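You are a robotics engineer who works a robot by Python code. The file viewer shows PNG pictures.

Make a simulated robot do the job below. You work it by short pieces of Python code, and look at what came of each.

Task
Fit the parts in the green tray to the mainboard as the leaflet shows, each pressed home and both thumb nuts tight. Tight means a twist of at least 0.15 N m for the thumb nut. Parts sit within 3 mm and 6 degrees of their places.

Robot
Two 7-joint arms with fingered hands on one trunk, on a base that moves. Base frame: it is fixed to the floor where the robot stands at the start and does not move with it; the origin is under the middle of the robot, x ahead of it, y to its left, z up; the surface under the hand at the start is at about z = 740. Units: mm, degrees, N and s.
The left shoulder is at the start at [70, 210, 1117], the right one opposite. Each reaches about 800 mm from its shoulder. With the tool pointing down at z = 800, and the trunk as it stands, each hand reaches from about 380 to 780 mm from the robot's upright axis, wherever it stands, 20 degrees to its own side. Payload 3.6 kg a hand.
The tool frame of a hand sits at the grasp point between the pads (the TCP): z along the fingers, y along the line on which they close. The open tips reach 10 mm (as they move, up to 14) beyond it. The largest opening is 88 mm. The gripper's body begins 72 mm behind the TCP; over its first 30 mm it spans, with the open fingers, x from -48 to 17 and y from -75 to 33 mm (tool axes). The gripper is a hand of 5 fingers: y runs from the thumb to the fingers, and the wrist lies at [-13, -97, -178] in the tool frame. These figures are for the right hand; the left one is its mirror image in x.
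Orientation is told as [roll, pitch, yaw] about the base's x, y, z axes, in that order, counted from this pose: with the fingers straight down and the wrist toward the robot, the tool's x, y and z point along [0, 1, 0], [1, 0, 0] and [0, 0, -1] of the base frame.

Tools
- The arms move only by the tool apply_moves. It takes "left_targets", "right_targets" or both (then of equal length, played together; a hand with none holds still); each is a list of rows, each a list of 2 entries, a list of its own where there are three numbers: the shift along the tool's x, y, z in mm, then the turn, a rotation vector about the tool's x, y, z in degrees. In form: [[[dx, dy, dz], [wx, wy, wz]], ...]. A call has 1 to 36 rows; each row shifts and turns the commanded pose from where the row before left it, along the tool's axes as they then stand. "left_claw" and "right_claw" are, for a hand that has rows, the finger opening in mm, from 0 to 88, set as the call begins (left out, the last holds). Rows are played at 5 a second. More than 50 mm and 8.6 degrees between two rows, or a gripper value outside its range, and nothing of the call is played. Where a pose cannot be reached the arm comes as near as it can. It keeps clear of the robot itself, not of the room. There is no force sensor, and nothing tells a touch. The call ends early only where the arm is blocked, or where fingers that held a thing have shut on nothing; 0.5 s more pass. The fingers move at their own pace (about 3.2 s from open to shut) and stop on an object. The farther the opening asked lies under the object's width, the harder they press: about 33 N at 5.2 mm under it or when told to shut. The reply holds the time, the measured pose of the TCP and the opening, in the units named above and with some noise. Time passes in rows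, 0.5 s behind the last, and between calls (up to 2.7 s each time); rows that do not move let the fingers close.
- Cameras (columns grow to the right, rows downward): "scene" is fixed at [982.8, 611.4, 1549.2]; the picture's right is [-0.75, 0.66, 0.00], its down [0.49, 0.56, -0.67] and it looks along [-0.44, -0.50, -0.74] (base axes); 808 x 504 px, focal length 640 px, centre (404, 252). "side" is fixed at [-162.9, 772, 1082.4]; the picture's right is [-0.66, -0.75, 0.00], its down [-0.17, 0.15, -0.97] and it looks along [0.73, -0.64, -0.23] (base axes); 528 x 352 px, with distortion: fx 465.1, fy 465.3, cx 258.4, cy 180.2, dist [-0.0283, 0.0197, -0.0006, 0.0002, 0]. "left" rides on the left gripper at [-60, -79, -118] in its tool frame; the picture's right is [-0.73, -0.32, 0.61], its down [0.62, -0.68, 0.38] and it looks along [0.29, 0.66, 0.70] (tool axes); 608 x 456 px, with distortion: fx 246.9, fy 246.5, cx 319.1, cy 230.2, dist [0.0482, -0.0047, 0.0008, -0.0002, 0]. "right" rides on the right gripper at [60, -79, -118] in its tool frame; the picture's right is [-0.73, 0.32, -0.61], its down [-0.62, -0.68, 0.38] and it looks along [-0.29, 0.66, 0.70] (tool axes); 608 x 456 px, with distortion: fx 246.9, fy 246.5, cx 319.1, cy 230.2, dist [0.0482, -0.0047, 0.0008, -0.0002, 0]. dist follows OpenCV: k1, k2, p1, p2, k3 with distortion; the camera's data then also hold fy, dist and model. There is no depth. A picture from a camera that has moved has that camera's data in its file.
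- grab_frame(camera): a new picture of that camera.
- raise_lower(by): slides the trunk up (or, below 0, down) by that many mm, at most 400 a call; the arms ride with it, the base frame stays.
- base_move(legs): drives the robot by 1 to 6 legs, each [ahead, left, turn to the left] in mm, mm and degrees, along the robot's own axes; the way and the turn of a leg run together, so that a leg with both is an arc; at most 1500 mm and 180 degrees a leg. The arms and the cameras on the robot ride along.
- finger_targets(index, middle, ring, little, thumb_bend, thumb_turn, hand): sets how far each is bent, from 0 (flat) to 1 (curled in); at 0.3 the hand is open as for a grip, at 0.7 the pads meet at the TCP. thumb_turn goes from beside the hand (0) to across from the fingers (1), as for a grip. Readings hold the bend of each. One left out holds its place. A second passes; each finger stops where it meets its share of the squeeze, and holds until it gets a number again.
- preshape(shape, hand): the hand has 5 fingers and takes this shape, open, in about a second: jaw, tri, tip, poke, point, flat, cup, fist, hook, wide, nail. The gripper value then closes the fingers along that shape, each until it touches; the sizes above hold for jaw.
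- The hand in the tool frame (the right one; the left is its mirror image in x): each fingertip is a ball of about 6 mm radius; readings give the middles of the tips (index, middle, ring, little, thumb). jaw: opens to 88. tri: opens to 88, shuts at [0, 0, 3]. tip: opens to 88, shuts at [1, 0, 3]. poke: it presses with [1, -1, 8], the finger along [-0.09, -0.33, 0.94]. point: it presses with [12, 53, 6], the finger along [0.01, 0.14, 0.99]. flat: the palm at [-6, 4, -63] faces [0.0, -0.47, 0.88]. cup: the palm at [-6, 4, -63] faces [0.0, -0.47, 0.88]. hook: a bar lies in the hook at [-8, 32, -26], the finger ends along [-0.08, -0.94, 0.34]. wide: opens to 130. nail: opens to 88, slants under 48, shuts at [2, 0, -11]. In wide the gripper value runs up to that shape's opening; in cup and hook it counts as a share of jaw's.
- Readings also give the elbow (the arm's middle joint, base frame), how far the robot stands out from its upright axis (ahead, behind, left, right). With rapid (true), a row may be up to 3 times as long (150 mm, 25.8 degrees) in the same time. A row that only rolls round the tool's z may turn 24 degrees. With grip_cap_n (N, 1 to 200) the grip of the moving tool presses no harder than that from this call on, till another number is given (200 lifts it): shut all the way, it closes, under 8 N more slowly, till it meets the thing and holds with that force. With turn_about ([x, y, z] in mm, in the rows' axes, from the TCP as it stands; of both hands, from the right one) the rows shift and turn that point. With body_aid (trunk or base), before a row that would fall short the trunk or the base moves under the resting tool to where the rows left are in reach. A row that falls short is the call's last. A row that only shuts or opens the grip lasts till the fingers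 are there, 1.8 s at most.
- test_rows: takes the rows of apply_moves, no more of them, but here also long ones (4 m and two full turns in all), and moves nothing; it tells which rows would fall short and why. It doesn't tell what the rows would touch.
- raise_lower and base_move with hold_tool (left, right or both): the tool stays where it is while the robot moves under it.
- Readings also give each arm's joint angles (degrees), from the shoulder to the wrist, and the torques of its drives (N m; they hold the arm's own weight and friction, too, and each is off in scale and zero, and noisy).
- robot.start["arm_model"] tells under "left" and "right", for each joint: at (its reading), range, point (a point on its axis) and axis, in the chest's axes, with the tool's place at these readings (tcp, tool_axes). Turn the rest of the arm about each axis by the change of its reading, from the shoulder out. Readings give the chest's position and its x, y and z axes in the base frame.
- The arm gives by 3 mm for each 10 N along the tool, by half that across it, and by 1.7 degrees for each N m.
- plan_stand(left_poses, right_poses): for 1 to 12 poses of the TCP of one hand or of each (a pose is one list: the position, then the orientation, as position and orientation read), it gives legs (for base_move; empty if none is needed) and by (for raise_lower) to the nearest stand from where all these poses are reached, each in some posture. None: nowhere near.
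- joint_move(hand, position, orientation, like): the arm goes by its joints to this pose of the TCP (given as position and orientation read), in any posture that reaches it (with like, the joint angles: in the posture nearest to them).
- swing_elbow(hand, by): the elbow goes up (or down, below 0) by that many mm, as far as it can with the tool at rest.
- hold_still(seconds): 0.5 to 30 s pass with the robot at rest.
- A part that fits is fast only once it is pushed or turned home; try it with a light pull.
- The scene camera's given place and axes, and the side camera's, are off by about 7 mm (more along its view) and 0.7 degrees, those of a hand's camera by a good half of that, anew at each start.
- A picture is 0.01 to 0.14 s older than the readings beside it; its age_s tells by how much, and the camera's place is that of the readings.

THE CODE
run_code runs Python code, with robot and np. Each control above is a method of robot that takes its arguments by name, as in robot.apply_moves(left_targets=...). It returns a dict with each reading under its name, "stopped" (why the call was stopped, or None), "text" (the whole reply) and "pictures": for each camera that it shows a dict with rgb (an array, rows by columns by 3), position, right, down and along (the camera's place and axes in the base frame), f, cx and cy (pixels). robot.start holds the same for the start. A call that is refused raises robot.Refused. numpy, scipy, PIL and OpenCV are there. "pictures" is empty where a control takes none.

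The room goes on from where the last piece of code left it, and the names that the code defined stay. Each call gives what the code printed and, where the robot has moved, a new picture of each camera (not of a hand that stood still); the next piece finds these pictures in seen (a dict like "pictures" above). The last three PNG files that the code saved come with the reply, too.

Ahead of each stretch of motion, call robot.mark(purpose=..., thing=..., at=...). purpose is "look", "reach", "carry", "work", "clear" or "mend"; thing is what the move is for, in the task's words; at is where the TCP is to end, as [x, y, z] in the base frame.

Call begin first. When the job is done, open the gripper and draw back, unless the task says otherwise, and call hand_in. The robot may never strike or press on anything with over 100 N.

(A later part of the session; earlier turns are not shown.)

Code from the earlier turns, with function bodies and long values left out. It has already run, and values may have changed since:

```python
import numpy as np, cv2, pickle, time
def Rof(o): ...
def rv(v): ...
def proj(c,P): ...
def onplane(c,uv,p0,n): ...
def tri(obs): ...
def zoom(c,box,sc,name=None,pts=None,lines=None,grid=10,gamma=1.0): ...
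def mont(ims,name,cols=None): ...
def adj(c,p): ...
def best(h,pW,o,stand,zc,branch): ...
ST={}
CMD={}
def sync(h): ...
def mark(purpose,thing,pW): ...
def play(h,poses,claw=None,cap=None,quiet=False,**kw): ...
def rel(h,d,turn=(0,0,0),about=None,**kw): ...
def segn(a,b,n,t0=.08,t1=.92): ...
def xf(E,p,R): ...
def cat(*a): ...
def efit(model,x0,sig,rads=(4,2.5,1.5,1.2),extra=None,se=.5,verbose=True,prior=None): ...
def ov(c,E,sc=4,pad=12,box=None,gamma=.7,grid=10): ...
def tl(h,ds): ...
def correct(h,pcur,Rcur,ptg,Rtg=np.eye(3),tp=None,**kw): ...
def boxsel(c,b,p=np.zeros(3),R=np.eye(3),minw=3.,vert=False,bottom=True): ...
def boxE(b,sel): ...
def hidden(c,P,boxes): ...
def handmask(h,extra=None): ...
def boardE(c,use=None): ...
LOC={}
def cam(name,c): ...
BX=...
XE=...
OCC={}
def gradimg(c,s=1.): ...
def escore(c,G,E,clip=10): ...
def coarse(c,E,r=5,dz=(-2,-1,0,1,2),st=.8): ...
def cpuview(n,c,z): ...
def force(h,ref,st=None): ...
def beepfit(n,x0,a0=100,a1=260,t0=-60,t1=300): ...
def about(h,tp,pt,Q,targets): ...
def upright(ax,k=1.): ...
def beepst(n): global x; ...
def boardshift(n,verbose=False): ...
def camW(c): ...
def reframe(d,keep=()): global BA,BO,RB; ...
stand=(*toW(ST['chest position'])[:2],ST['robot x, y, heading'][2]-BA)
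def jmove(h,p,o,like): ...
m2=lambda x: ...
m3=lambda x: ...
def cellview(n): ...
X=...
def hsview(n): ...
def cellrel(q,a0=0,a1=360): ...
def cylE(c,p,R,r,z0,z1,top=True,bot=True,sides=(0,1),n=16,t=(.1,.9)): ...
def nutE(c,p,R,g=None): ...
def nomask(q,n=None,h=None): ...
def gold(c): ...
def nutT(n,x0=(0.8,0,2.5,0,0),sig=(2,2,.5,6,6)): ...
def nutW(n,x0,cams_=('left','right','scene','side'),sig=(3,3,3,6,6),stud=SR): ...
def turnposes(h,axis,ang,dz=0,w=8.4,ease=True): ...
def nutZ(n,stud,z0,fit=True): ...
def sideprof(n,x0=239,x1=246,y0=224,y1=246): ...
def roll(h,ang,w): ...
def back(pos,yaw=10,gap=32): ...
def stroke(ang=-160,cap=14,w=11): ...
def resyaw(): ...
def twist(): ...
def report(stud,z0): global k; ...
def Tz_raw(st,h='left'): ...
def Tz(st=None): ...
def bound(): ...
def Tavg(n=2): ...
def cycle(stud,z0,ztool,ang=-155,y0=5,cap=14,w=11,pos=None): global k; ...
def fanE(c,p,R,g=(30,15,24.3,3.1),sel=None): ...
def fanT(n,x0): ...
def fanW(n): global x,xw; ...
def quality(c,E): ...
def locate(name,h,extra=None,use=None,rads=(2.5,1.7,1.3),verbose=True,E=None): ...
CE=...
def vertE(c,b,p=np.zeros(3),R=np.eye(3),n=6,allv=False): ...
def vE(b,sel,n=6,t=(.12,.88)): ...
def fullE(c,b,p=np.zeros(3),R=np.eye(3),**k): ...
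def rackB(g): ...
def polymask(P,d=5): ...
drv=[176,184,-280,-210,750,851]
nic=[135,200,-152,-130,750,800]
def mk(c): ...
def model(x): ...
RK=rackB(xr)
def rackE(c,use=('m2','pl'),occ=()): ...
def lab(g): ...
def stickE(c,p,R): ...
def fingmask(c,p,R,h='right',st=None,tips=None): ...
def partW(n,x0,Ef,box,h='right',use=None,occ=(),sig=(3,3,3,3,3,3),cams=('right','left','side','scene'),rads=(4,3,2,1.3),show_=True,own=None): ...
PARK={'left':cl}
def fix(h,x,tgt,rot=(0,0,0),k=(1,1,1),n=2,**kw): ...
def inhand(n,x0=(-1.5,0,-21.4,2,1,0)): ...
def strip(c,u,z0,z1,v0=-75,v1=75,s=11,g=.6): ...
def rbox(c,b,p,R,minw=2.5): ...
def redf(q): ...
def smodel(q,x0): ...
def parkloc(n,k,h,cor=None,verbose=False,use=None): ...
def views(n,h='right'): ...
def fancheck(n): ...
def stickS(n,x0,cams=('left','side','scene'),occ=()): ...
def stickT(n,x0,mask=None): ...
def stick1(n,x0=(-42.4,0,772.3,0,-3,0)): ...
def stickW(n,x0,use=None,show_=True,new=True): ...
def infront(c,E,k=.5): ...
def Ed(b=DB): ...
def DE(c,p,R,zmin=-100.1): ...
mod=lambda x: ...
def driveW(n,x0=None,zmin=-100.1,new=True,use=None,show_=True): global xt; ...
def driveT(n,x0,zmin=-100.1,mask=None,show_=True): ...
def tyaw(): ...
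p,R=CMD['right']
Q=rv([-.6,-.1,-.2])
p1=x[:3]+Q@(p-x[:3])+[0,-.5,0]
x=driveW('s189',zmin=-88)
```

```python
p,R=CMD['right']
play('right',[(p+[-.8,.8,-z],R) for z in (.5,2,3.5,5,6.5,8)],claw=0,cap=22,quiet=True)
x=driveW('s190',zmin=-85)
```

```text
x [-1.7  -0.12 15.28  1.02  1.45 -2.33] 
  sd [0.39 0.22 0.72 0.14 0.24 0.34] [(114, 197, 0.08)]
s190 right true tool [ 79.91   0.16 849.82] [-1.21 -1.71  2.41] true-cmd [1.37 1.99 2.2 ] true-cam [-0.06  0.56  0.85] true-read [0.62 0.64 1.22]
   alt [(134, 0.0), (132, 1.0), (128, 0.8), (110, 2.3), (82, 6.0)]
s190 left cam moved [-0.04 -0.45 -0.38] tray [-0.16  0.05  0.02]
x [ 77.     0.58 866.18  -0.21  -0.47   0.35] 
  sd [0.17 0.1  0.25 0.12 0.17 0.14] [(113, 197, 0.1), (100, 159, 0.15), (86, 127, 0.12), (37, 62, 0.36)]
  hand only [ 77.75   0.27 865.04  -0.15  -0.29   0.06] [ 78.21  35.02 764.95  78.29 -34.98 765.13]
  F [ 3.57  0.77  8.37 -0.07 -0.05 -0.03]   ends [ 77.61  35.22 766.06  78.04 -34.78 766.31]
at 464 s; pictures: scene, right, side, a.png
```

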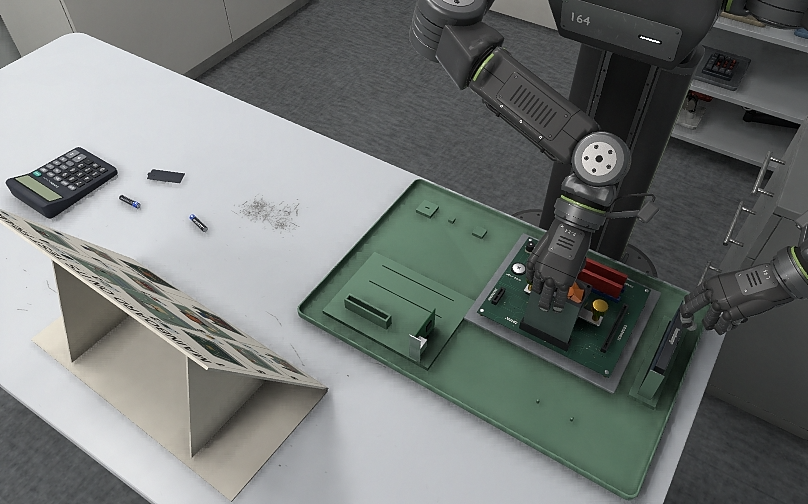

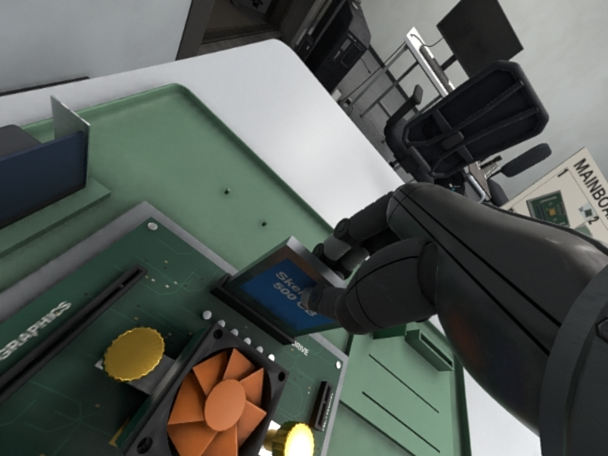

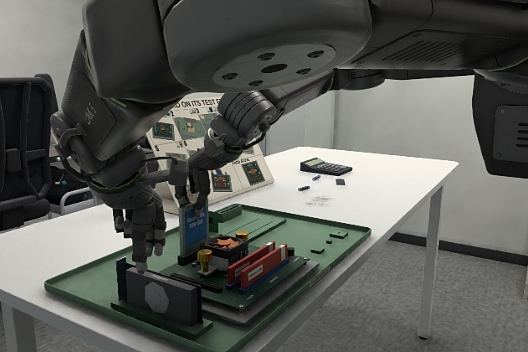

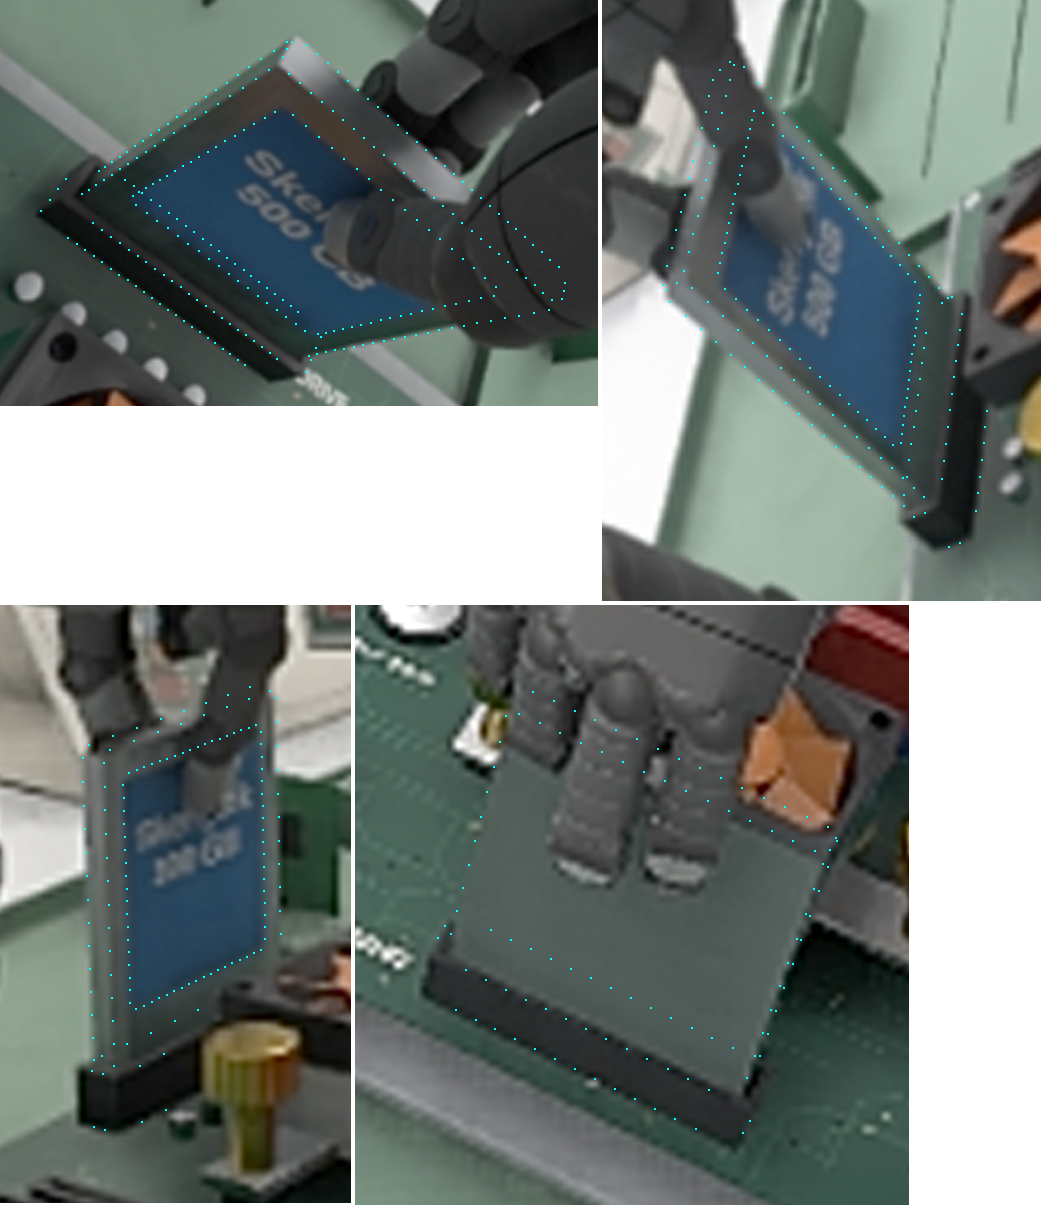

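```python
rel('right',[0,0,-6.5],n=4,quiet=True)
x=driveW('s191',zmin=-85)
```

```text
x [-1.83 -0.38 16.35  1.16  1.41 -2.43] 
  sd [0.41 0.21 0.71 0.14 0.24 0.33] [(112, 198, 0.1)]
s191 right true tool [ 80.22   0.3  848.53] [-1.38 -1.59  2.46] true-cmd [1.67 2.13 7.41] true-cam [ 0.18 -0.29  0.82] true-read [ 0.43 -0.54  0.33]
   alt [(132, 0.0), (130, 0.8), (109, 4.3), (107, 2.9), (96, 0.7)]
s191 left cam moved [-0.81 -0.57 -0.21] tray [-0.18  0.05  0.03]
x [ 77.08   0.59 866.15  -0.26  -0.41   0.37] 
  sd [0.18 0.1  0.24 0.12 0.17 0.14] [(112, 198, 0.1), (101, 159, 0.16), (84, 127, 0.12), (37, 64, 0.37)]
  hand only [ 77.94   0.22 864.83  -0.18  -0.21   0.01] [ 78.3   34.9  764.72  78.31 -35.1  764.94]
  F [ 0.06 -1.5  27.19 -0.02 -0.07 -0.09]   ends [ 77.58  35.14 766.    78.03 -34.86 766.32]
at 465 s; pictures: scene, side, a.png
```

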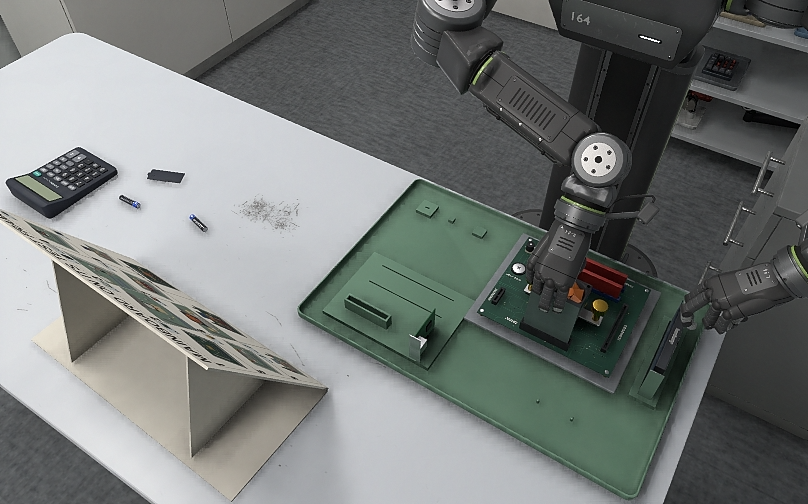

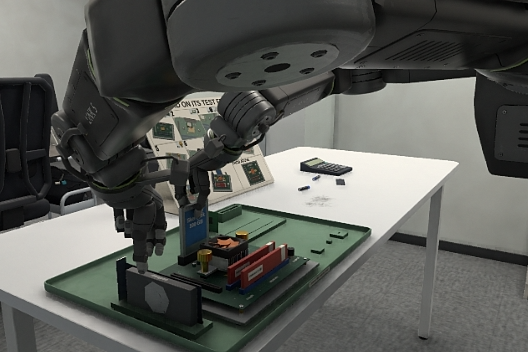

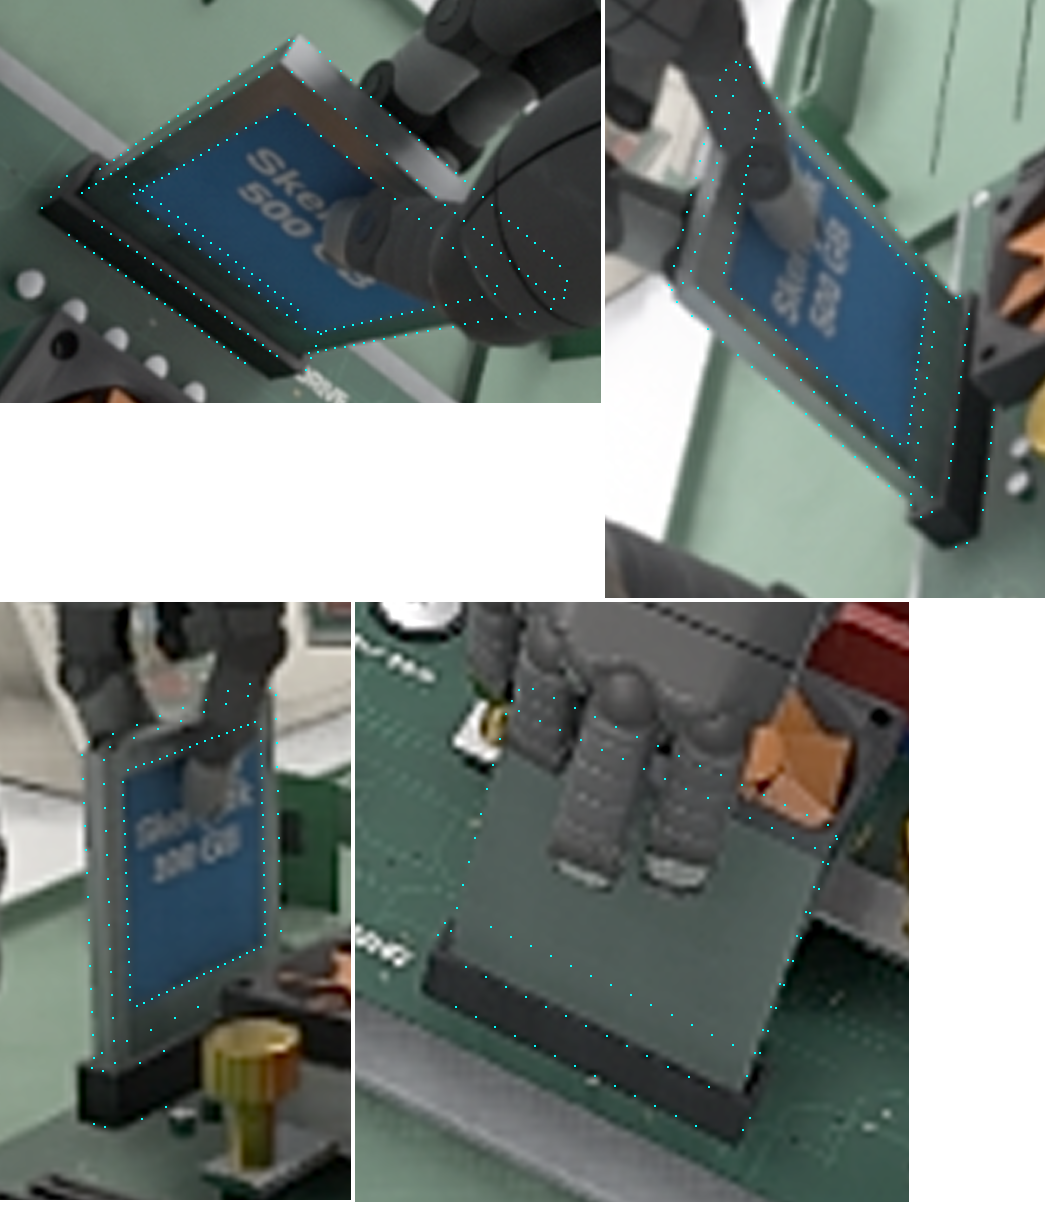

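```python
rel('right',[0,0,12.6],n=5,quiet=True)
x=driveW('s192',zmin=-85,show_=False)
```

```text
x [-2.24  0.26 15.19  1.29  0.95 -2.11] 
  sd [0.4  0.21 0.72 0.14 0.24 0.34] [(116, 197, 0.12)]
s192 right true tool [ 80.14  -0.35 849.58] [-1.81 -1.45  2.33] true-cmd [ 1.6   1.47 -4.14] true-cam [1.86 1.16 1.2 ] true-read [-0.2  -0.61 -0.72]
   alt [(132, 0.0), (108, 3.0), (108, 3.3), (104, 1.9), (95, 3.9)]
s192 left cam moved [ 0.55 -0.23 -0.69] tray [-0.17  0.06  0.02]
x [ 77.08   0.48 865.36  -0.58  -0.7    0.31] 
  sd [0.18 0.11 0.26 0.12 0.17 0.14] [(115, 196, 0.13), (99, 159, 0.16), (85, 127, 0.21), (39, 62, 0.58)]
  hand only [ 77.49   0.28 864.69  -0.49  -0.55   0.2 ] [ 78.32  34.43 764.4   78.56 -35.56 765.  ]
  F [ 0.96 -0.27 -3.76  0.03 -0.04 -0.09]   ends [ 78.11  34.47 765.02  78.49 -35.52 765.73]
at 466 s; pictures: scene, side
```

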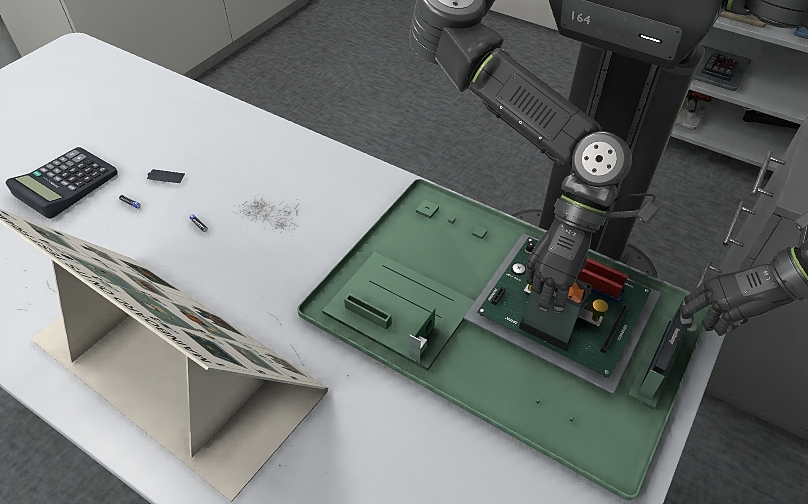

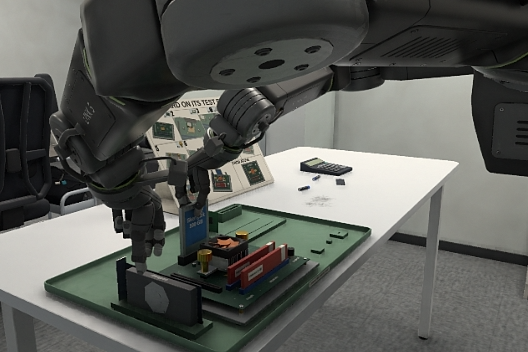

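```python
rel('right',[0,0,1.4],n=1,quiet=True)
x=driveW('s193',zmin=-85,show_=False)
```

```text
x [-2.    0.26 14.56  1.28  0.98 -2.23] 
  sd [0.39 0.21 0.71 0.14 0.22 0.34] [(115, 196, 0.09)]
s193 right true tool [ 79.93  -0.16 850.82] [-1.53 -1.29  2.45] true-cmd [ 1.39  1.67 -4.3 ] true-cam [1.7  1.51 2.14] true-read [-0.26 -0.25  0.22]
   alt [(131, 0.0), (130, 0.9), (106, 3.0), (102, 4.2), (100, 4.2)]
s193 left cam moved [ 0.45 -0.22 -0.51] tray [-0.15  0.07  0.02]
x [ 77.02   0.61 866.17  -0.26  -0.47   0.4 ] 
  sd [0.16 0.1  0.23 0.12 0.16 0.14] [(115, 196, 0.1), (102, 159, 0.14), (86, 127, 0.12), (36, 62, 0.41)]
  hand only [ 77.59   0.39 865.31  -0.22  -0.34   0.21] [ 78.05  35.01 765.18  78.31 -34.99 765.45]
  F [ 2.45  0.59 -9.22 -0.01 -0.01 -0.06]   ends [ 77.6   35.16 766.02  78.08 -34.84 766.33]
at 467 s; pictures: scene, side
```

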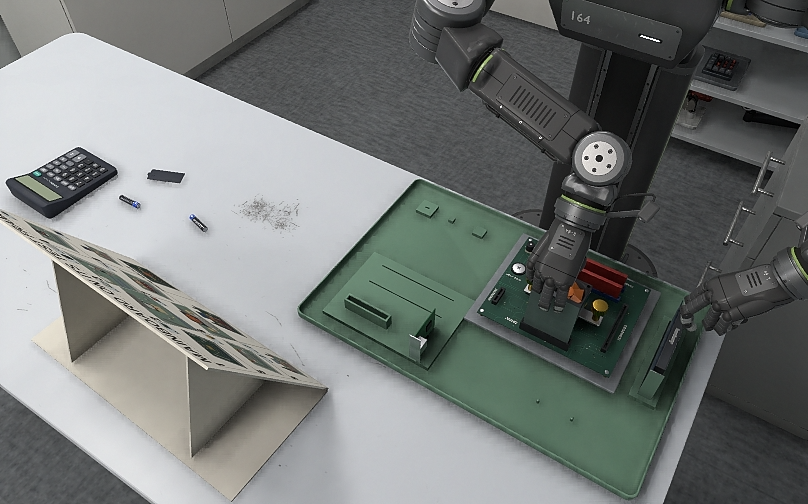

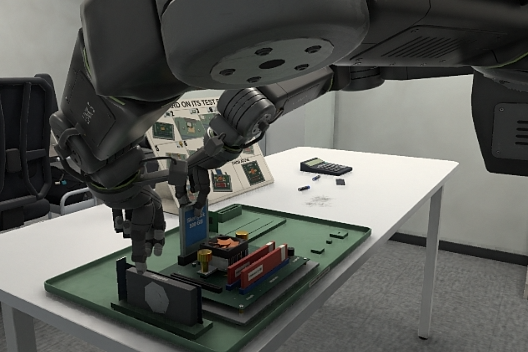

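```python
OCC['drive']=[73.7,81,-35,35.3,779,866]
ims=[]
cor=np.array([[a,b,c] for a in(132,205) for b in(-154,-128) for c in(748,812)])
for n,k in (('s177','right'),('s178','right'),('s140','right'),('s111','right'),('s32','left'),('s35','left'),('s180','scene'),('s177','side'),('s177','left')):
    q=nomask(PARK['left'],n,k) if (k=='left' and n=='s177') else nomask(cam(n,k))
    uv=proj(q,cor); lo=uv.min(0)-3; hi=uv.max(0)+3; sc=480/max(hi-lo)
    ims.append(zoom(q,(*lo,*hi),sc,gamma=.6)); print(n,k,q['position'])
mont(ims,'a.png',3)
```

```text
s177 right [ 103.16 -181.29  985.82]
s178 right [ 106.23 -180.74  955.22]
s140 right [  47.62 -151.47  911.19]
s111 right [   7.12 -152.33  912.69]
s32 left [  93.13 -116.12  916.27]
s35 left [  95.82 -115.94  921.56]
s180 scene [ 633.74  112.51 1553.43]
s177 side [-422.04  584.14 1083.88]
s177 left [-97.25 228.11 967.21]
at 467 s; pictures: a.png
```

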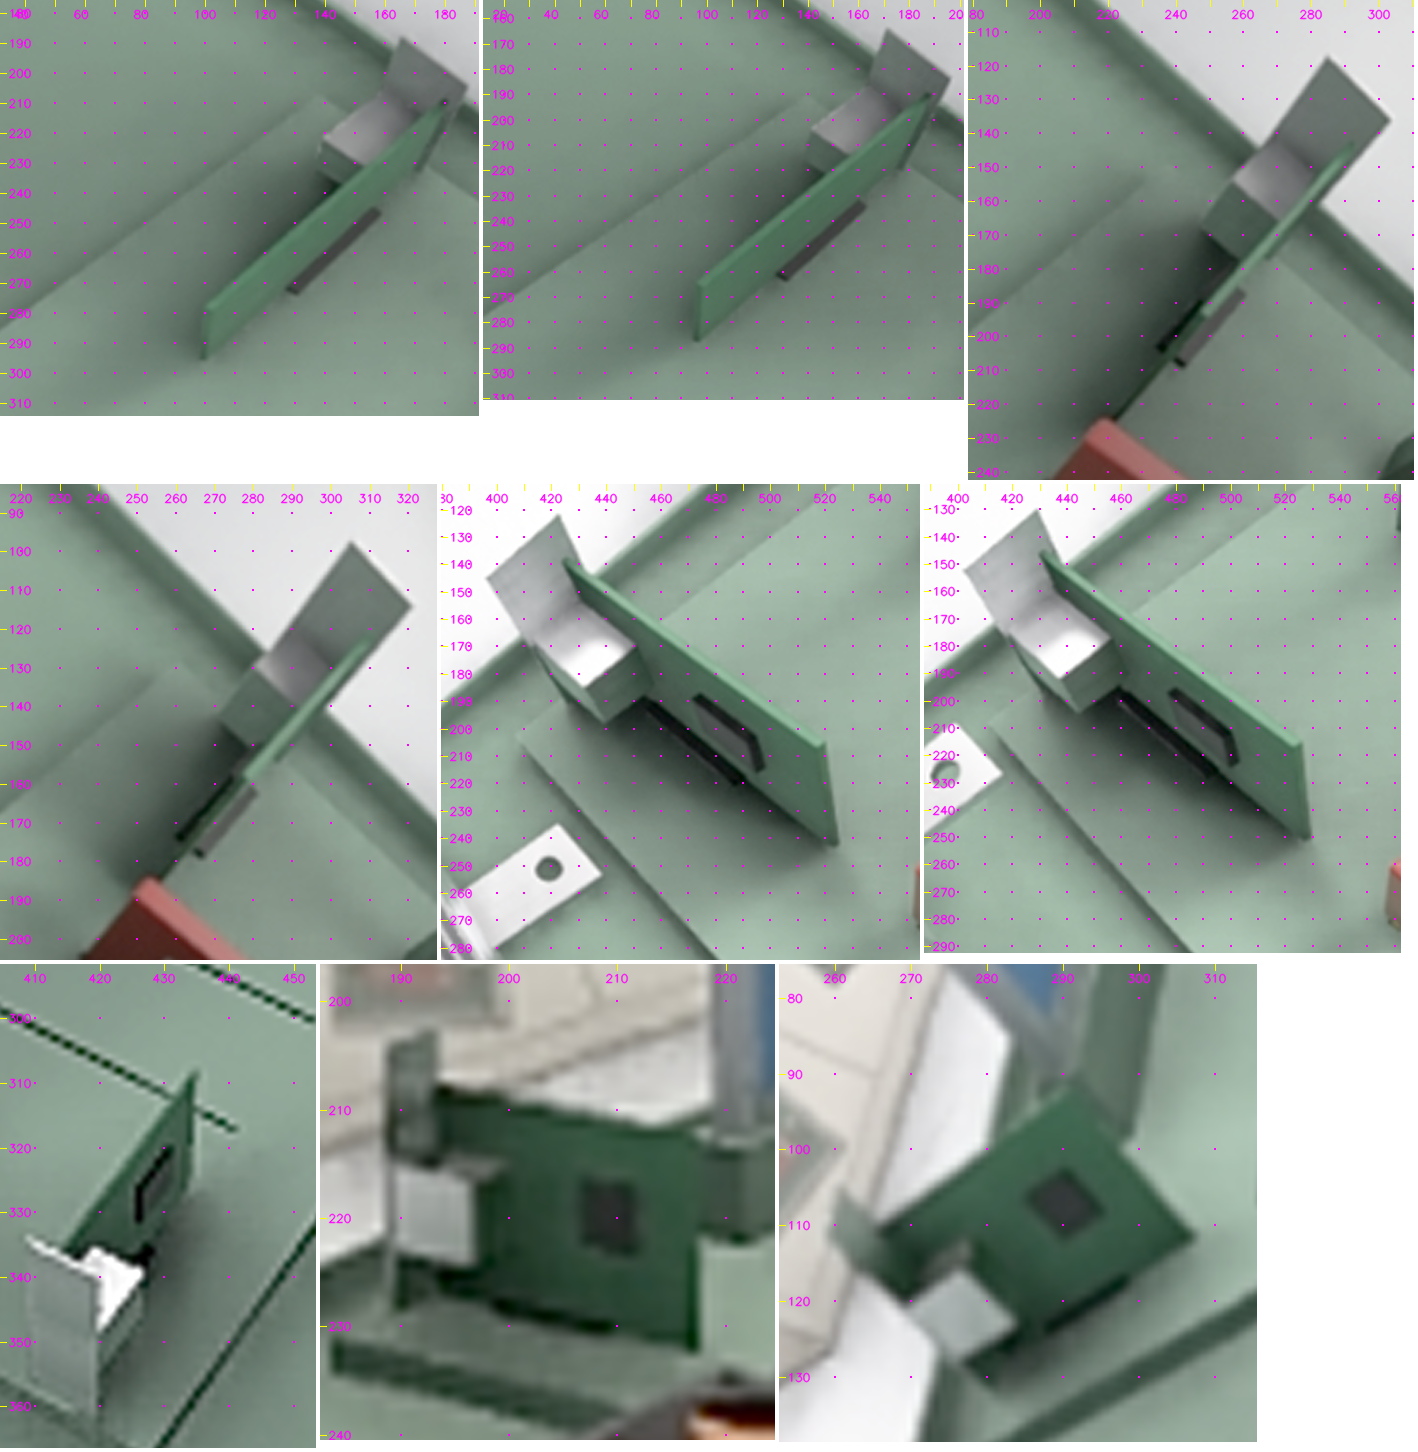

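```python
C={k:nomask(cam(*k)) for k in (('s177','right'),('s178','right'),('s140','right'),('s111','right'),('s32','left'),('s35','left'))}
a,b,d,e=C['s177','right'],C['s32','left'],C['s140','right'],C['s111','right']
for nm,obs in dict(ntop=[(a,(100.5,280)),(b,(519,206))],nbot=[(a,(99.5,296)),(b,(524,243))],ftop=[(a,(181,209)),(b,(425,138.5)),(d,(291.5,143))],
  bl=[(a,(165.5,188)),(b,(396,145.5)),(d,(285,117.5)),(e,(305.5,97.5))],br=[(a,(188,205)),(b,(422.5,122)),(d,(303.5,136)),(e,(321.3,114))],
  ctl=[(a,(139,223)),(b,(432,185.5)),(d,(256.5,156.5))],cbl=[(b,(439,197.5)),(d,(248,167))],
  knr=[(a,(130,274)),(d,(242,209.5)),(e,(266,179.5))],kfr=[(a,(158.5,247)),(d,(261,187.5)),(e,(281.5,162))],knl=[(b,(488,221)),(d,(234.5,203)),(e,(259.5,173.5))]).items():
    p,r=tri(obs); print(nm,p,np.abs(r).max().round(1))
print(onplane(b,np.array([[472,188],[492,202.5],[495,216],[476,202.]]),[0,-146.5,0],[0,1,0]))
print(RK,BX,list(XE),list(CE),[k for k in LOC if k[0] in('s140','s111','s32','s35')])
```

```text
ntop [ 141.28 -150.01  797.07] 0.6
nbot [ 141.73 -149.88  751.33] 0.3
ftop [ 206.65 -149.92  795.59] 1.1
bl [ 206.98 -135.11  806.9 ] 0.9
br [ 206.47 -152.67  807.24] 0.8
ctl [ 186.88 -136.4   780.61] 1.1
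cbl [ 187.13 -136.35  765.53] 0.2
knr [ 162.66 -153.09  751.81] 0.2
kfr [ 189.7  -153.32  754.87] 0.2
knl [ 161.37 -146.19  753.98] 0.7
[[ 164.99 -146.5   789.54]
 [ 152.15 -146.5   790.84]
 [ 153.21 -146.5   773.98]
 [ 166.69 -146.5   771.63]]
{'m1': [np.float64(81.6715376906245), np.float64(87.04857004872899), np.float64(-281.2790644795962), np.float64(-148.5756799404914), np.float64(752.4455794485341), np.float64(778.9490089118672)], 'm2': [119.75, 125.15, -280.96, -148.26, 752.45, 778.95], 'pl': [np.float64(66.13252501919337), np.float64(208.53751246096388), np.float64(-309.69798046015745), np.float64(-119.46707977640577), 744.4, np.float64(752.1287650091917)]} {'gs': [-38.4, 58, 78.3, 85.6, 764.4, 771.4], 'ds': [70.8, 83.7, -38.2, 38.1, 764.4, 779.9], 'ns': [33.0, 65.3, -93.4, -86.1, 764.4, 771.8]} ['tri', 'caps', 'outline', 'screws', 'beep', 'ring', 'plate', 'cellE'] ['nutL', 'nutR'] [('s32', 'left'), ('s111', 'right'), ('s140', 'right'), ('s140', 'left')]
at 467 s; pictures: none, as the robot has not moved
```

```python
def hid(o,P,b,m=-.15):
    lo=np.array(b[0::2])-m; hi=np.array(b[1::2])+m; d=o-P; d[np.abs(d)<1e-9]=1e-9
    t0=(lo-P)/d; t1=(hi-P)/d; tn=np.minimum(t0,t1).max(1); tf=np.maximum(t0,t1).min(1); return (tn<tf)&(tf>0)&(tn<1)
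def mbox(c,Bf,G,p,R,zmin=-99,r=.15,minw=2.2,occ=()):
    "visible edges of a set of boxes Bf(G); creases next to a face that is too narrow in the picture are left out"
    o=(c['position']-p)@R; B=Bf(G); items=[]
    for bi,b in enumerate(B):
      for ax in range(3):
        a1,a2=[a for a in range(3) if a!=ax]
        for i in (0,1):
          for j in (0,1):
            v1=(o[a1]-b[2*a1+i])*(2*i-1)>0; v2=(o[a2]-b[2*a2+j])*(2*j-1)>0
            if not(v1 or v2): continue
            A=np.zeros(3); A[a1]=b[2*a1+i]; A[a2]=b[2*a2+j]; Bq=A.copy(); A[ax]=b[2*ax]; Bq[ax]=b[2*ax+1]
            M1=(A+Bq)/2; M2=M1.copy(); M1[a1]=b[2*a1+1-i]; M2[a2]=b[2*a2+1-j]
            q=proj(c,np.array([A,Bq,M1,M2])@R.T+p); t=q[1]-q[0]; L=np.linalg.norm(t)
            if not(L>=4): continue
            w=min(abs(t[0]*(q[k]-q[0])[1]-t[1]*(q[k]-q[0])[0])/L for k in (2,3))
            if v1 and v2 and w<minw: continue
            items.append((bi,ax,a1,a2,i,j,int(np.clip(L/3,2,28)),min(.35,1.5/L+.01)))
    def g0(G):
        B=Bf(G); out=[]
        for bi,ax,a1,a2,i,j,n,e in items:
            b=B[bi]; A=np.zeros(3); A[a1]=b[2*a1+i]; A[a2]=b[2*a2+j]; Bq=A.copy(); A[ax]=b[2*ax]; Bq[ax]=b[2*ax+1]; out.append(segn(A,Bq,n,e,1-e))
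        return cat(*out)
    E=g0(G); own=np.concatenate([[it[0]]*it[6] for it in items]); ok=E[:,0,2]>zmin
    for bi,b in enumerate(B): ok&=~(hid(o,E[:,0],b)&(own!=bi))
    for b in occ: ok&=~hid(c['position'],E[:,0]@R.T+p,b,.5)
    return lambda G:g0(G)[ok]
def NB(G): return [[-G[0],G[0],-.8,.8,G[17],G[1]],[G[0],G[0]+1,G[2],G[3],G[4],G[5]],[G[6],G[0],.8,G[7],G[8],G[9]],[G[10],G[11],.8,G[12],G[13],G[14]],[G[15],G[16],-G[18],G[18],0,G[19]]]
NG0=np.array([32.5,44.5,-3,15,2,55,12.7,13.7,13.4,28.6,-22,-8,2.5,19,35,-12,15,0,3.4,2])
xn=np.array([174,-150,752.1,0,0,0])
keys=list(C); 
for k in keys:
    C[k]['mask']=handmask(k[1],[proj(C[k],np.array([[u,v,z] for u in RK['m2'][:2] for v in RK['m2'][2:4] for z in RK['m2'][4:]]))] if k[0] not in('s177','s178') else None)
ims=[]
for k in keys:
    E=xf(mbox(C[k],NB,NG0,xn[:3],np.eye(3))(NG0),xn[:3],np.eye(3)); uv=proj(C[k],E[:,0]); w=max(np.ptp(uv[:,0]),np.ptp(uv[:,1]))+24; ims.append(ov(C[k],E,520/w,grid=0,gamma=.55))
mont(ims,'a.png',3)
```

```text
at 467 s; pictures: a.png
```

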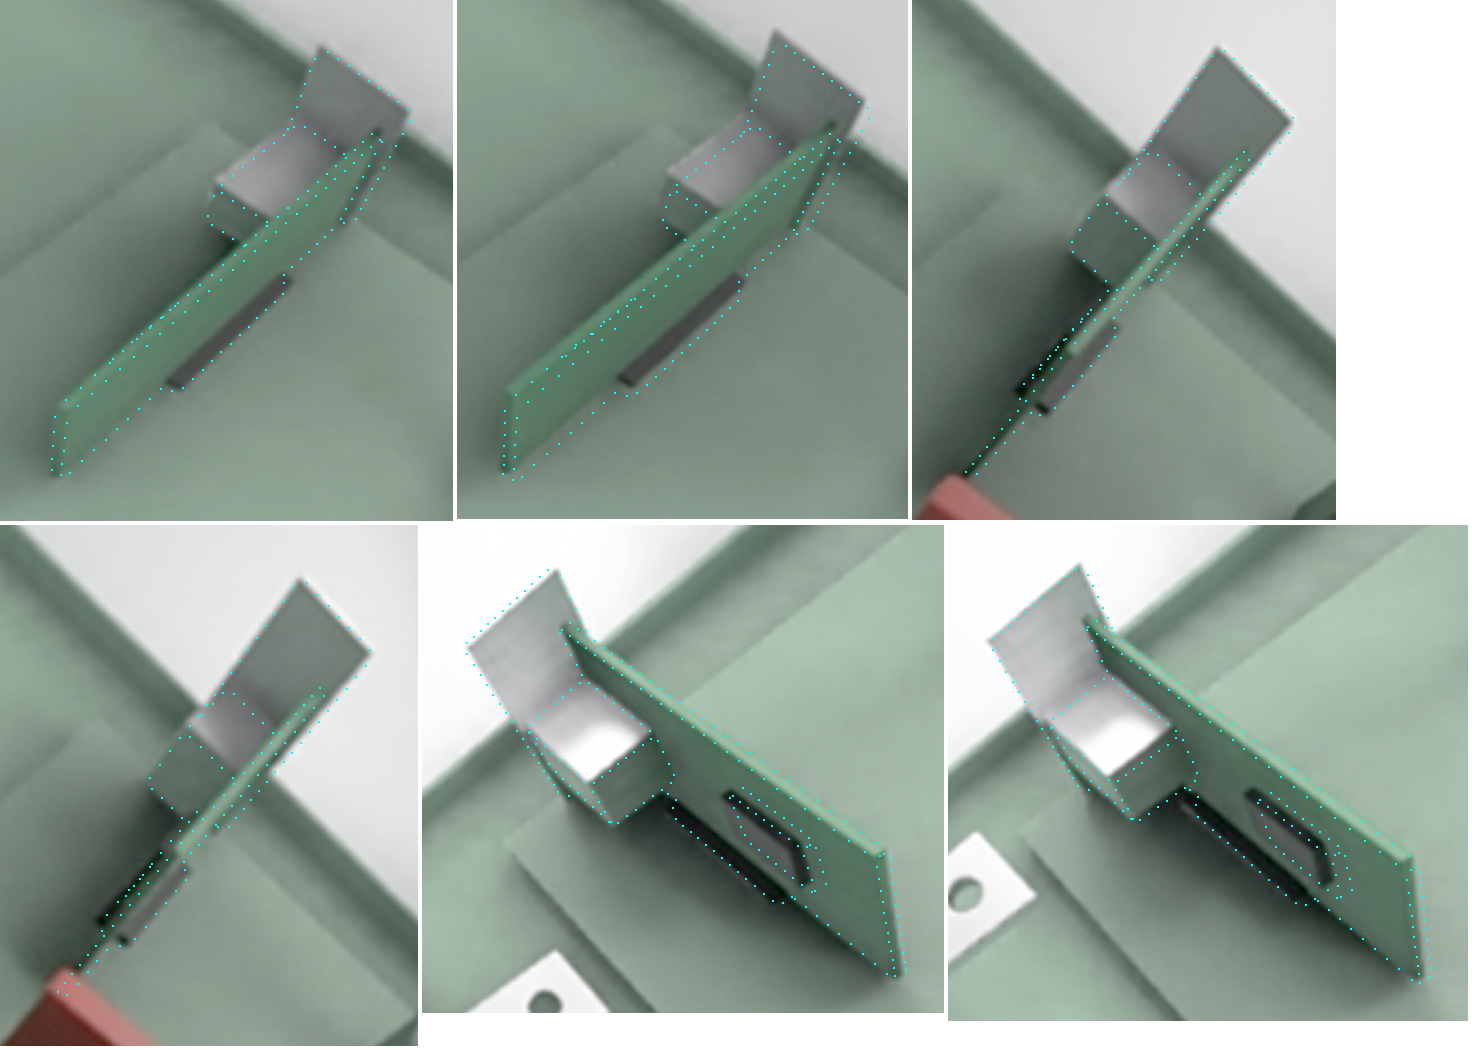

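```python
NG0=np.array([32.5,44.5,-3,15,0.5,55,12.7,13.7,13.4,28.6,-19,-5,2.5,18,32,-12,14,0.3,3.2,2.5])
for n,k in (('s180','scene'),('s177','side')): C[n,k]=nomask(cam(n,k))
C['s177','left']=nomask(PARK['left'],'s177','left')
keys=list(C)
PL={}
for k in keys:
    q=C[k]; E=rackE(q,use=('pl',),occ=[[170,190,-287,-203,750,772]]); PL[k]=infront(q,E)
def bundle(xn,NG0,X0=None,rads=(3,2,1.5,1.2)):
    gs={k:mbox(C[k],NB,NG0,xn[:3],rv(xn[3:])) for k in keys}
    def mod(x): return [(adj(C[k],x[26+6*i:32+6*i]),cat(xf(gs[k](x[6:26]),x[:3],rv(x[3:6])),PL[k])) for i,k in enumerate(keys)]
    sg=np.r_[2,2,.01,2,1,1,[1.5]*20,np.concatenate([[1,1,1,.15,.15,.15] if k not in LOC and k[1] in('left','right') else [.4,.4,.4,.05,.05,.05] for k in keys])]
    x0=np.r_[xn,NG0,np.zeros(6*len(keys))]
    x=efit(mod,x0 if X0 is None else X0,sg,rads=rads,verbose=False,prior=x0); return x,mod
X,mod=bundle(xn,NG0)
print(X[:6]); print(X[6:26]); print(X[26:].reshape(-1,6))
ims=[]
for (q,E),k in zip(mod(X),keys):
    uv=proj(q,E[:len(E)-len(PL[k]),0]); lo=uv.min(0)-12; hi=uv.max(0)+12; ims.append(ov(q,E,470/max(hi-lo),box=(*lo,*hi),grid=0,gamma=.55))
mont(ims,'a.png',3)
```

```text
Traceback (most recent call last):
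  File "code219", line 7, in <module>
    q=C[k]; E=rackE(q,use=('pl',),occ=[[170,190,-287,-203,750,772]]); PL[k]=infront(q,E)
              ~~~~~^^^^^^^^^^^^^^^^^^^^^^^^^^^^^^^^^^^^^^^^^^^^^^^^^
  File "code113", line 3, in rackE
    E=cat(*[fullE(c,RK[k])(RK[k]) for k in use],boardE(c,['ns','outline','screws','plate']))
            ~~~~~~~~~~~~~~^^^^^^^
  File "code110", line 10, in <lambda>
    return lambda b:cat(boxE(b,s1),vE(b,s2))
                                   ~~^^^^^^
  File "code110", line 7, in vE
    def vE(b,sel,n=6,t=(.12,.88)): return cat(*[segn([b[i//2],b[2+i%2],b[4]],[b[i//2],b[2+i%2],b[5]],n,*t) for i in sel])
                                          ~~~^^^^^^^^^^^^^^^^^^^^^^^^^^^^^^^^^^^^^^^^^^^^^^^^^^^^^^^^^^^^^^^^^^^^^^^^^^^^
ValueError: need at least one array to concatenate
at 467 s; pictures: none, as the robot has not moved
```

```python
for k in keys:
    q=C[k]
    try: E=rackE(q,use=('pl',),occ=[[170,190,-287,-203,750,772]])
    except ValueError: E=boxE(RK['pl'],boxsel(q,RK['pl'])); E=E[~hidden(q,E[:,0],[drv,nic])]
    PL[k]=infront(q,E)
def bundle(xn,NG0,X0=None,rads=(3,2,1.5,1.2)):
    gs={k:mbox(C[k],NB,NG0,xn[:3],rv(xn[3:])) for k in keys}
    def mod(x): return [(adj(C[k],x[26+6*i:32+6*i]),cat(xf(gs[k](x[6:26]),x[:3],rv(x[3:6])),PL[k])) for i,k in enumerate(keys)]
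    sg=np.r_[2,2,.01,2,1,1,[1.5]*20,np.concatenate([[1,1,1,.15,.15,.15] if k not in LOC and k[1] in('left','right') else [.4,.4,.4,.05,.05,.05] for k in keys])]
    x0=np.r_[xn,NG0,np.zeros(6*len(keys))]
    x=efit(mod,x0 if X0 is None else X0,sg,rads=rads,verbose=False,prior=x0); return x,mod
X,mod=bundle(xn,NG0)
print(X[:6]); print(X[6:26]); print(X[26:].reshape(-1,6))
ims=[]
for (q,E),k in zip(mod(X),keys):
    uv=proj(q,E[:len(E)-len(PL[k]),0]); lo=uv.min(0)-12; hi=uv.max(0)+12; ims.append(ov(q,E,470/max(hi-lo),box=(*lo,*hi),grid=0,gamma=.55))
mont(ims,'a.png',3)
```

```text
Traceback (most recent call last):
  File "code220", line 12, in <module>
    X,mod=bundle(xn,NG0)
          ~~~~~~^^^^^^^^
  File "code220", line 11, in bundle
    x=efit(mod,x0 if X0 is None else X0,sg,rads=rads,verbose=False,prior=x0); return x,mod
  File "code220", line 8, in mod
    def mod(x): return [(adj(C[k],x[26+6*i:32+6*i]),cat(xf(gs[k](x[6:26]),x[:3],rv(x[3:6])),PL[k])) for i,k in enumerate(keys)]
                                                    ~~~^^^^^^^^^^^^^^^^^^^^^^^^^^^^^^^^^^^^^^^^^^^
ValueError: all the input arrays must have same number of dimensions, but the array at index 0 has 3 dimension(s) and the array at index 1 has 1 dimension(s)
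at 467 s; pictures: none, as the robot has not moved
```

```python
for k in keys:
    q=C[k]
    try: E=rackE(q,use=('pl',),occ=[[170,190,-287,-203,750,772]])
    except ValueError: E=boxE(RK['pl'],boxsel(q,RK['pl'])); E=E[~hidden(q,E[:,0],[drv,nic])]
    PL[k]=E[infront(q,E)]
X,mod=bundle(xn,NG0)
print(X[:6]); print(X[6:26]); print(X[26:].reshape(-1,6))
ims=[]
for (q,E),k in zip(mod(X),keys):
    uv=proj(q,E[:len(E)-len(PL[k]),0]); lo=uv.min(0)-12; hi=uv.max(0)+12; ims.append(ov(q,E,470/max(hi-lo),box=(*lo,*hi),grid=0,gamma=.55))
mont(ims,'a.png',3)
```

```text
[ 173.69 -149.52  752.1     0.24    0.01    0.11]
[ 31.73  45.    -2.73  14.76   0.05  55.06  12.4   13.86  13.83  30.61 -18.88  -5.69   2.84  18.16  31.29 -11.97  15.64   0.16   3.85   2.73]
[[-0.7   0.59  0.21 -0.08 -0.03  0.08]
 [-0.13  1.72 -0.15 -0.17  0.02  0.08]
 [ 0.    0.47 -0.91 -0.01 -0.    0.02]
 [-0.01 -0.05  0.05 -0.03 -0.01  0.01]
 [-0.08  0.21  0.15 -0.04 -0.01 -0.04]
 [ 0.57  0.65  0.66 -0.03  0.05  0.2 ]
 [-0.   -0.07  0.04  0.02  0.01  0.01]
 [-0.16 -0.42  0.36 -0.04  0.04  0.02]
 [-0.25 -0.46  0.33 -0.05  0.01 -0.04]]
at 467 s; pictures: a.png
```

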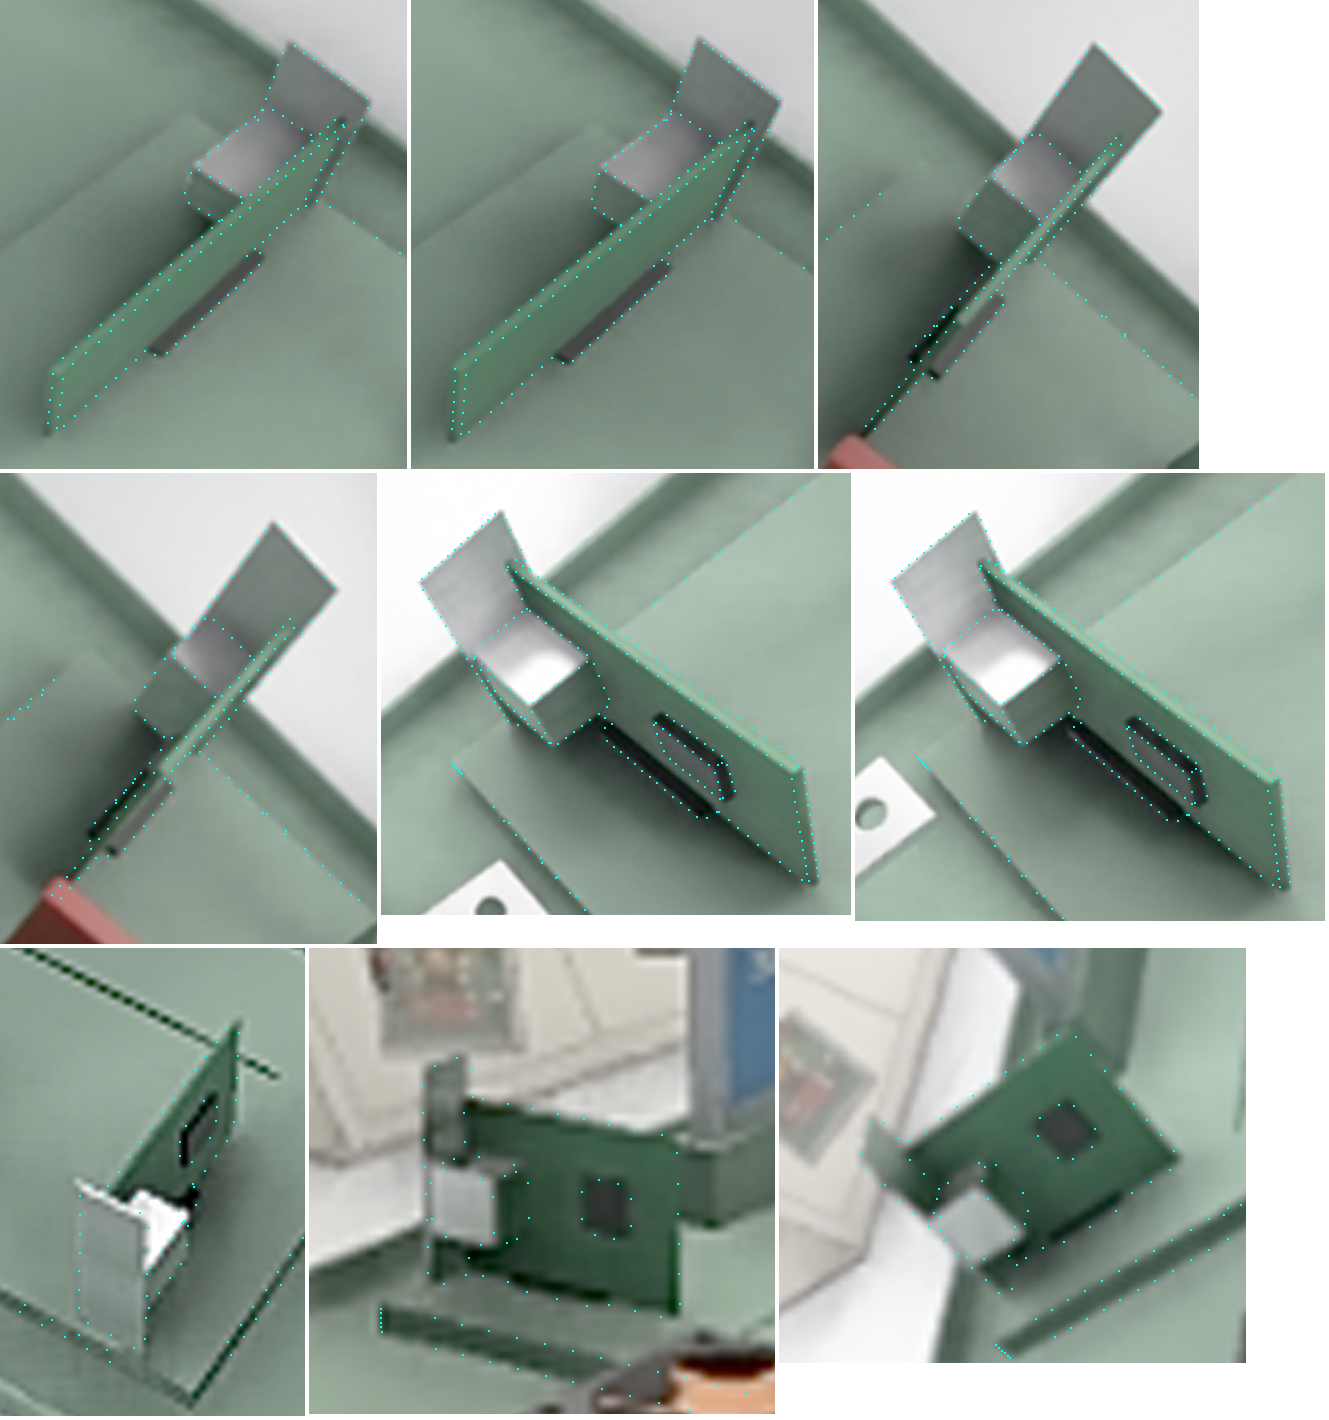

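```python
NG=X[6:26].copy(); xn=X[:6].copy()
print(stand, ST['chest_position'] if 'chest_position' in ST else [k for k in ST])
print([l for l in ST['text'].split('\n') if l.startswith(('chest','stands','robot','trunk'))])
PK=[175.5,-149.5,791]; PS=[49,-89.7,811]
def mg(h,P,R,st=None,zc=1117):
    o=[]
    for br in 'AB':
        m_,q=best(h,P,R,stand if st is None else st,zc,br); o.append((round(float(m_),1),None if q is None else np.round(q).astype(int).tolist()))
    return o
for h,yw in (('left',-90),('right',90),('right',-90)):
    for t in (0,10,20,35):
        R=rv([0,-t,0])@Rof([0,0,yw]); print(h,yw,t,mg(h,PK,R),mg(h,PS,R))
print(ST['left_joint angles'],ST['right_joint angles'])
```

```text
(np.float64(-468.0786319980534), np.float64(-109.91386917821617), np.float64(-0.6019791243650374)) ['stopped', 'text', 't', 'left_position', 'left_orientation', 'left_finger_gap', 'left_shape', 'left_bend', 'left_fingertips', 'left_joint angles', 'left_joint torques', 'left_elbow', 'right_position', 'right_orientation', 'right_finger_gap', 'right_shape', 'right_bend', 'right_fingertips', 'right_joint angles', 'right_joint torques', 'right_elbow', 'trunk travel left (down, up)', 'robot x, y, heading', 'stands out', 'chest position', 'chest axes', 'arm_model', "right joints allow a turn about the tool's z of", "left joints allow a turn about the tool's z of"]
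['trunk travel left (down, up): [-658.0, 282.0]', 'robot x, y, heading: [-13.8, 84.6, 16.2]', 'stands out: [592.0, 267.0, 570.0, 267.0]', 'chest position: [-7.4, 89.4, 1125.5]', 'chest axes: [[0.9596, 0.2813, -0.0037], [-0.2813, 0.9596, -0.0019], [0.003, 0.0028, 1.0]]']
left -90 0 [(-1.0, None), (-1.0, None)] [(-1.0, None), (25.5, [70, 30, -84, 83, 99, -56, -46])]
left -90 10 [(18.3, [67, -3, -55, 28, -99, 63, 103]), (21.7, [71, -1, -72, 28, 99, -58, -77])] [(19.9, [56, 30, -65, 92, -103, 61, 138]), (34.1, [71, 34, -87, 92, 89, -47, -40])]
left -90 20 [(26.4, [61, 6, -59, 49, -106, 55, 112]), (31.7, [69, 9, -79, 49, 92, -46, -67])] [(20.1, [47, 31, -57, 100, -117, 61, 137]), (42.1, [73, 37, -92, 100, 75, -39, -32])]
left -90 35 [(33.5, [52, 11, -56, 66, -123, 46, 116]), (39.0, [68, 16, -86, 66, 74, -30, -52])] [(20.2, [31, 26, -44, 108, -137, 61, 129]), (35.8, [80, 38, -106, 108, 39, -29, -3])]
right 90 0 [(-1.0, None), (-1.0, None)] [(-1.0, None), (25.8, [71, 22, -85, 78, 97, -55, -42])]
right 90 10 [(15.3, [65, 8, -58, 38, -94, 66, 102]), (20.9, [70, 10, -74, 38, 101, -60, -78])] [(20.0, [58, 22, -68, 88, -106, 61, 141]), (34.0, [72, 25, -88, 88, 86, -47, -36])]
right 90 20 [(23.1, [59, 14, -57, 55, -102, 58, 107]), (32.4, [68, 18, -77, 55, 95, -49, -72])] [(19.6, [49, 23, -60, 95, -121, 61, 140]), (40.8, [73, 28, -92, 95, 71, -40, -27])]
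right 90 35 [(31.3, [49, 18, -49, 70, -118, 50, 107]), (48.1, [67, 25, -84, 70, 82, -31, -63])] [(19.8, [35, 19, -49, 104, -141, 61, 133]), (40.0, [64, 31, -87, 104, 42, -41, -17])]
right -90 0 [(-1.0, None), (-1.0, None)] [(-1.0, None), (-1.0, None)]
right -90 10 [(-1.0, None), (-1.0, None)] [(-1.0, None), (-1.0, None)]
right -90 20 [(-1.0, None), (-1.0, None)] [(-1.0, None), (-1.0, None)]
right -90 35 [(-1.0, None), (-1.0, None)] [(-1.0, None), (-1.0, None)]
[100.6, 75.3, -120.1, 104.5, 116.0, -40.2, -47.5] [86.2, -1.3, -103.5, 79.1, -131.2, 73.0, -91.0]
at 467 s; pictures: none, as the robot has not moved
```

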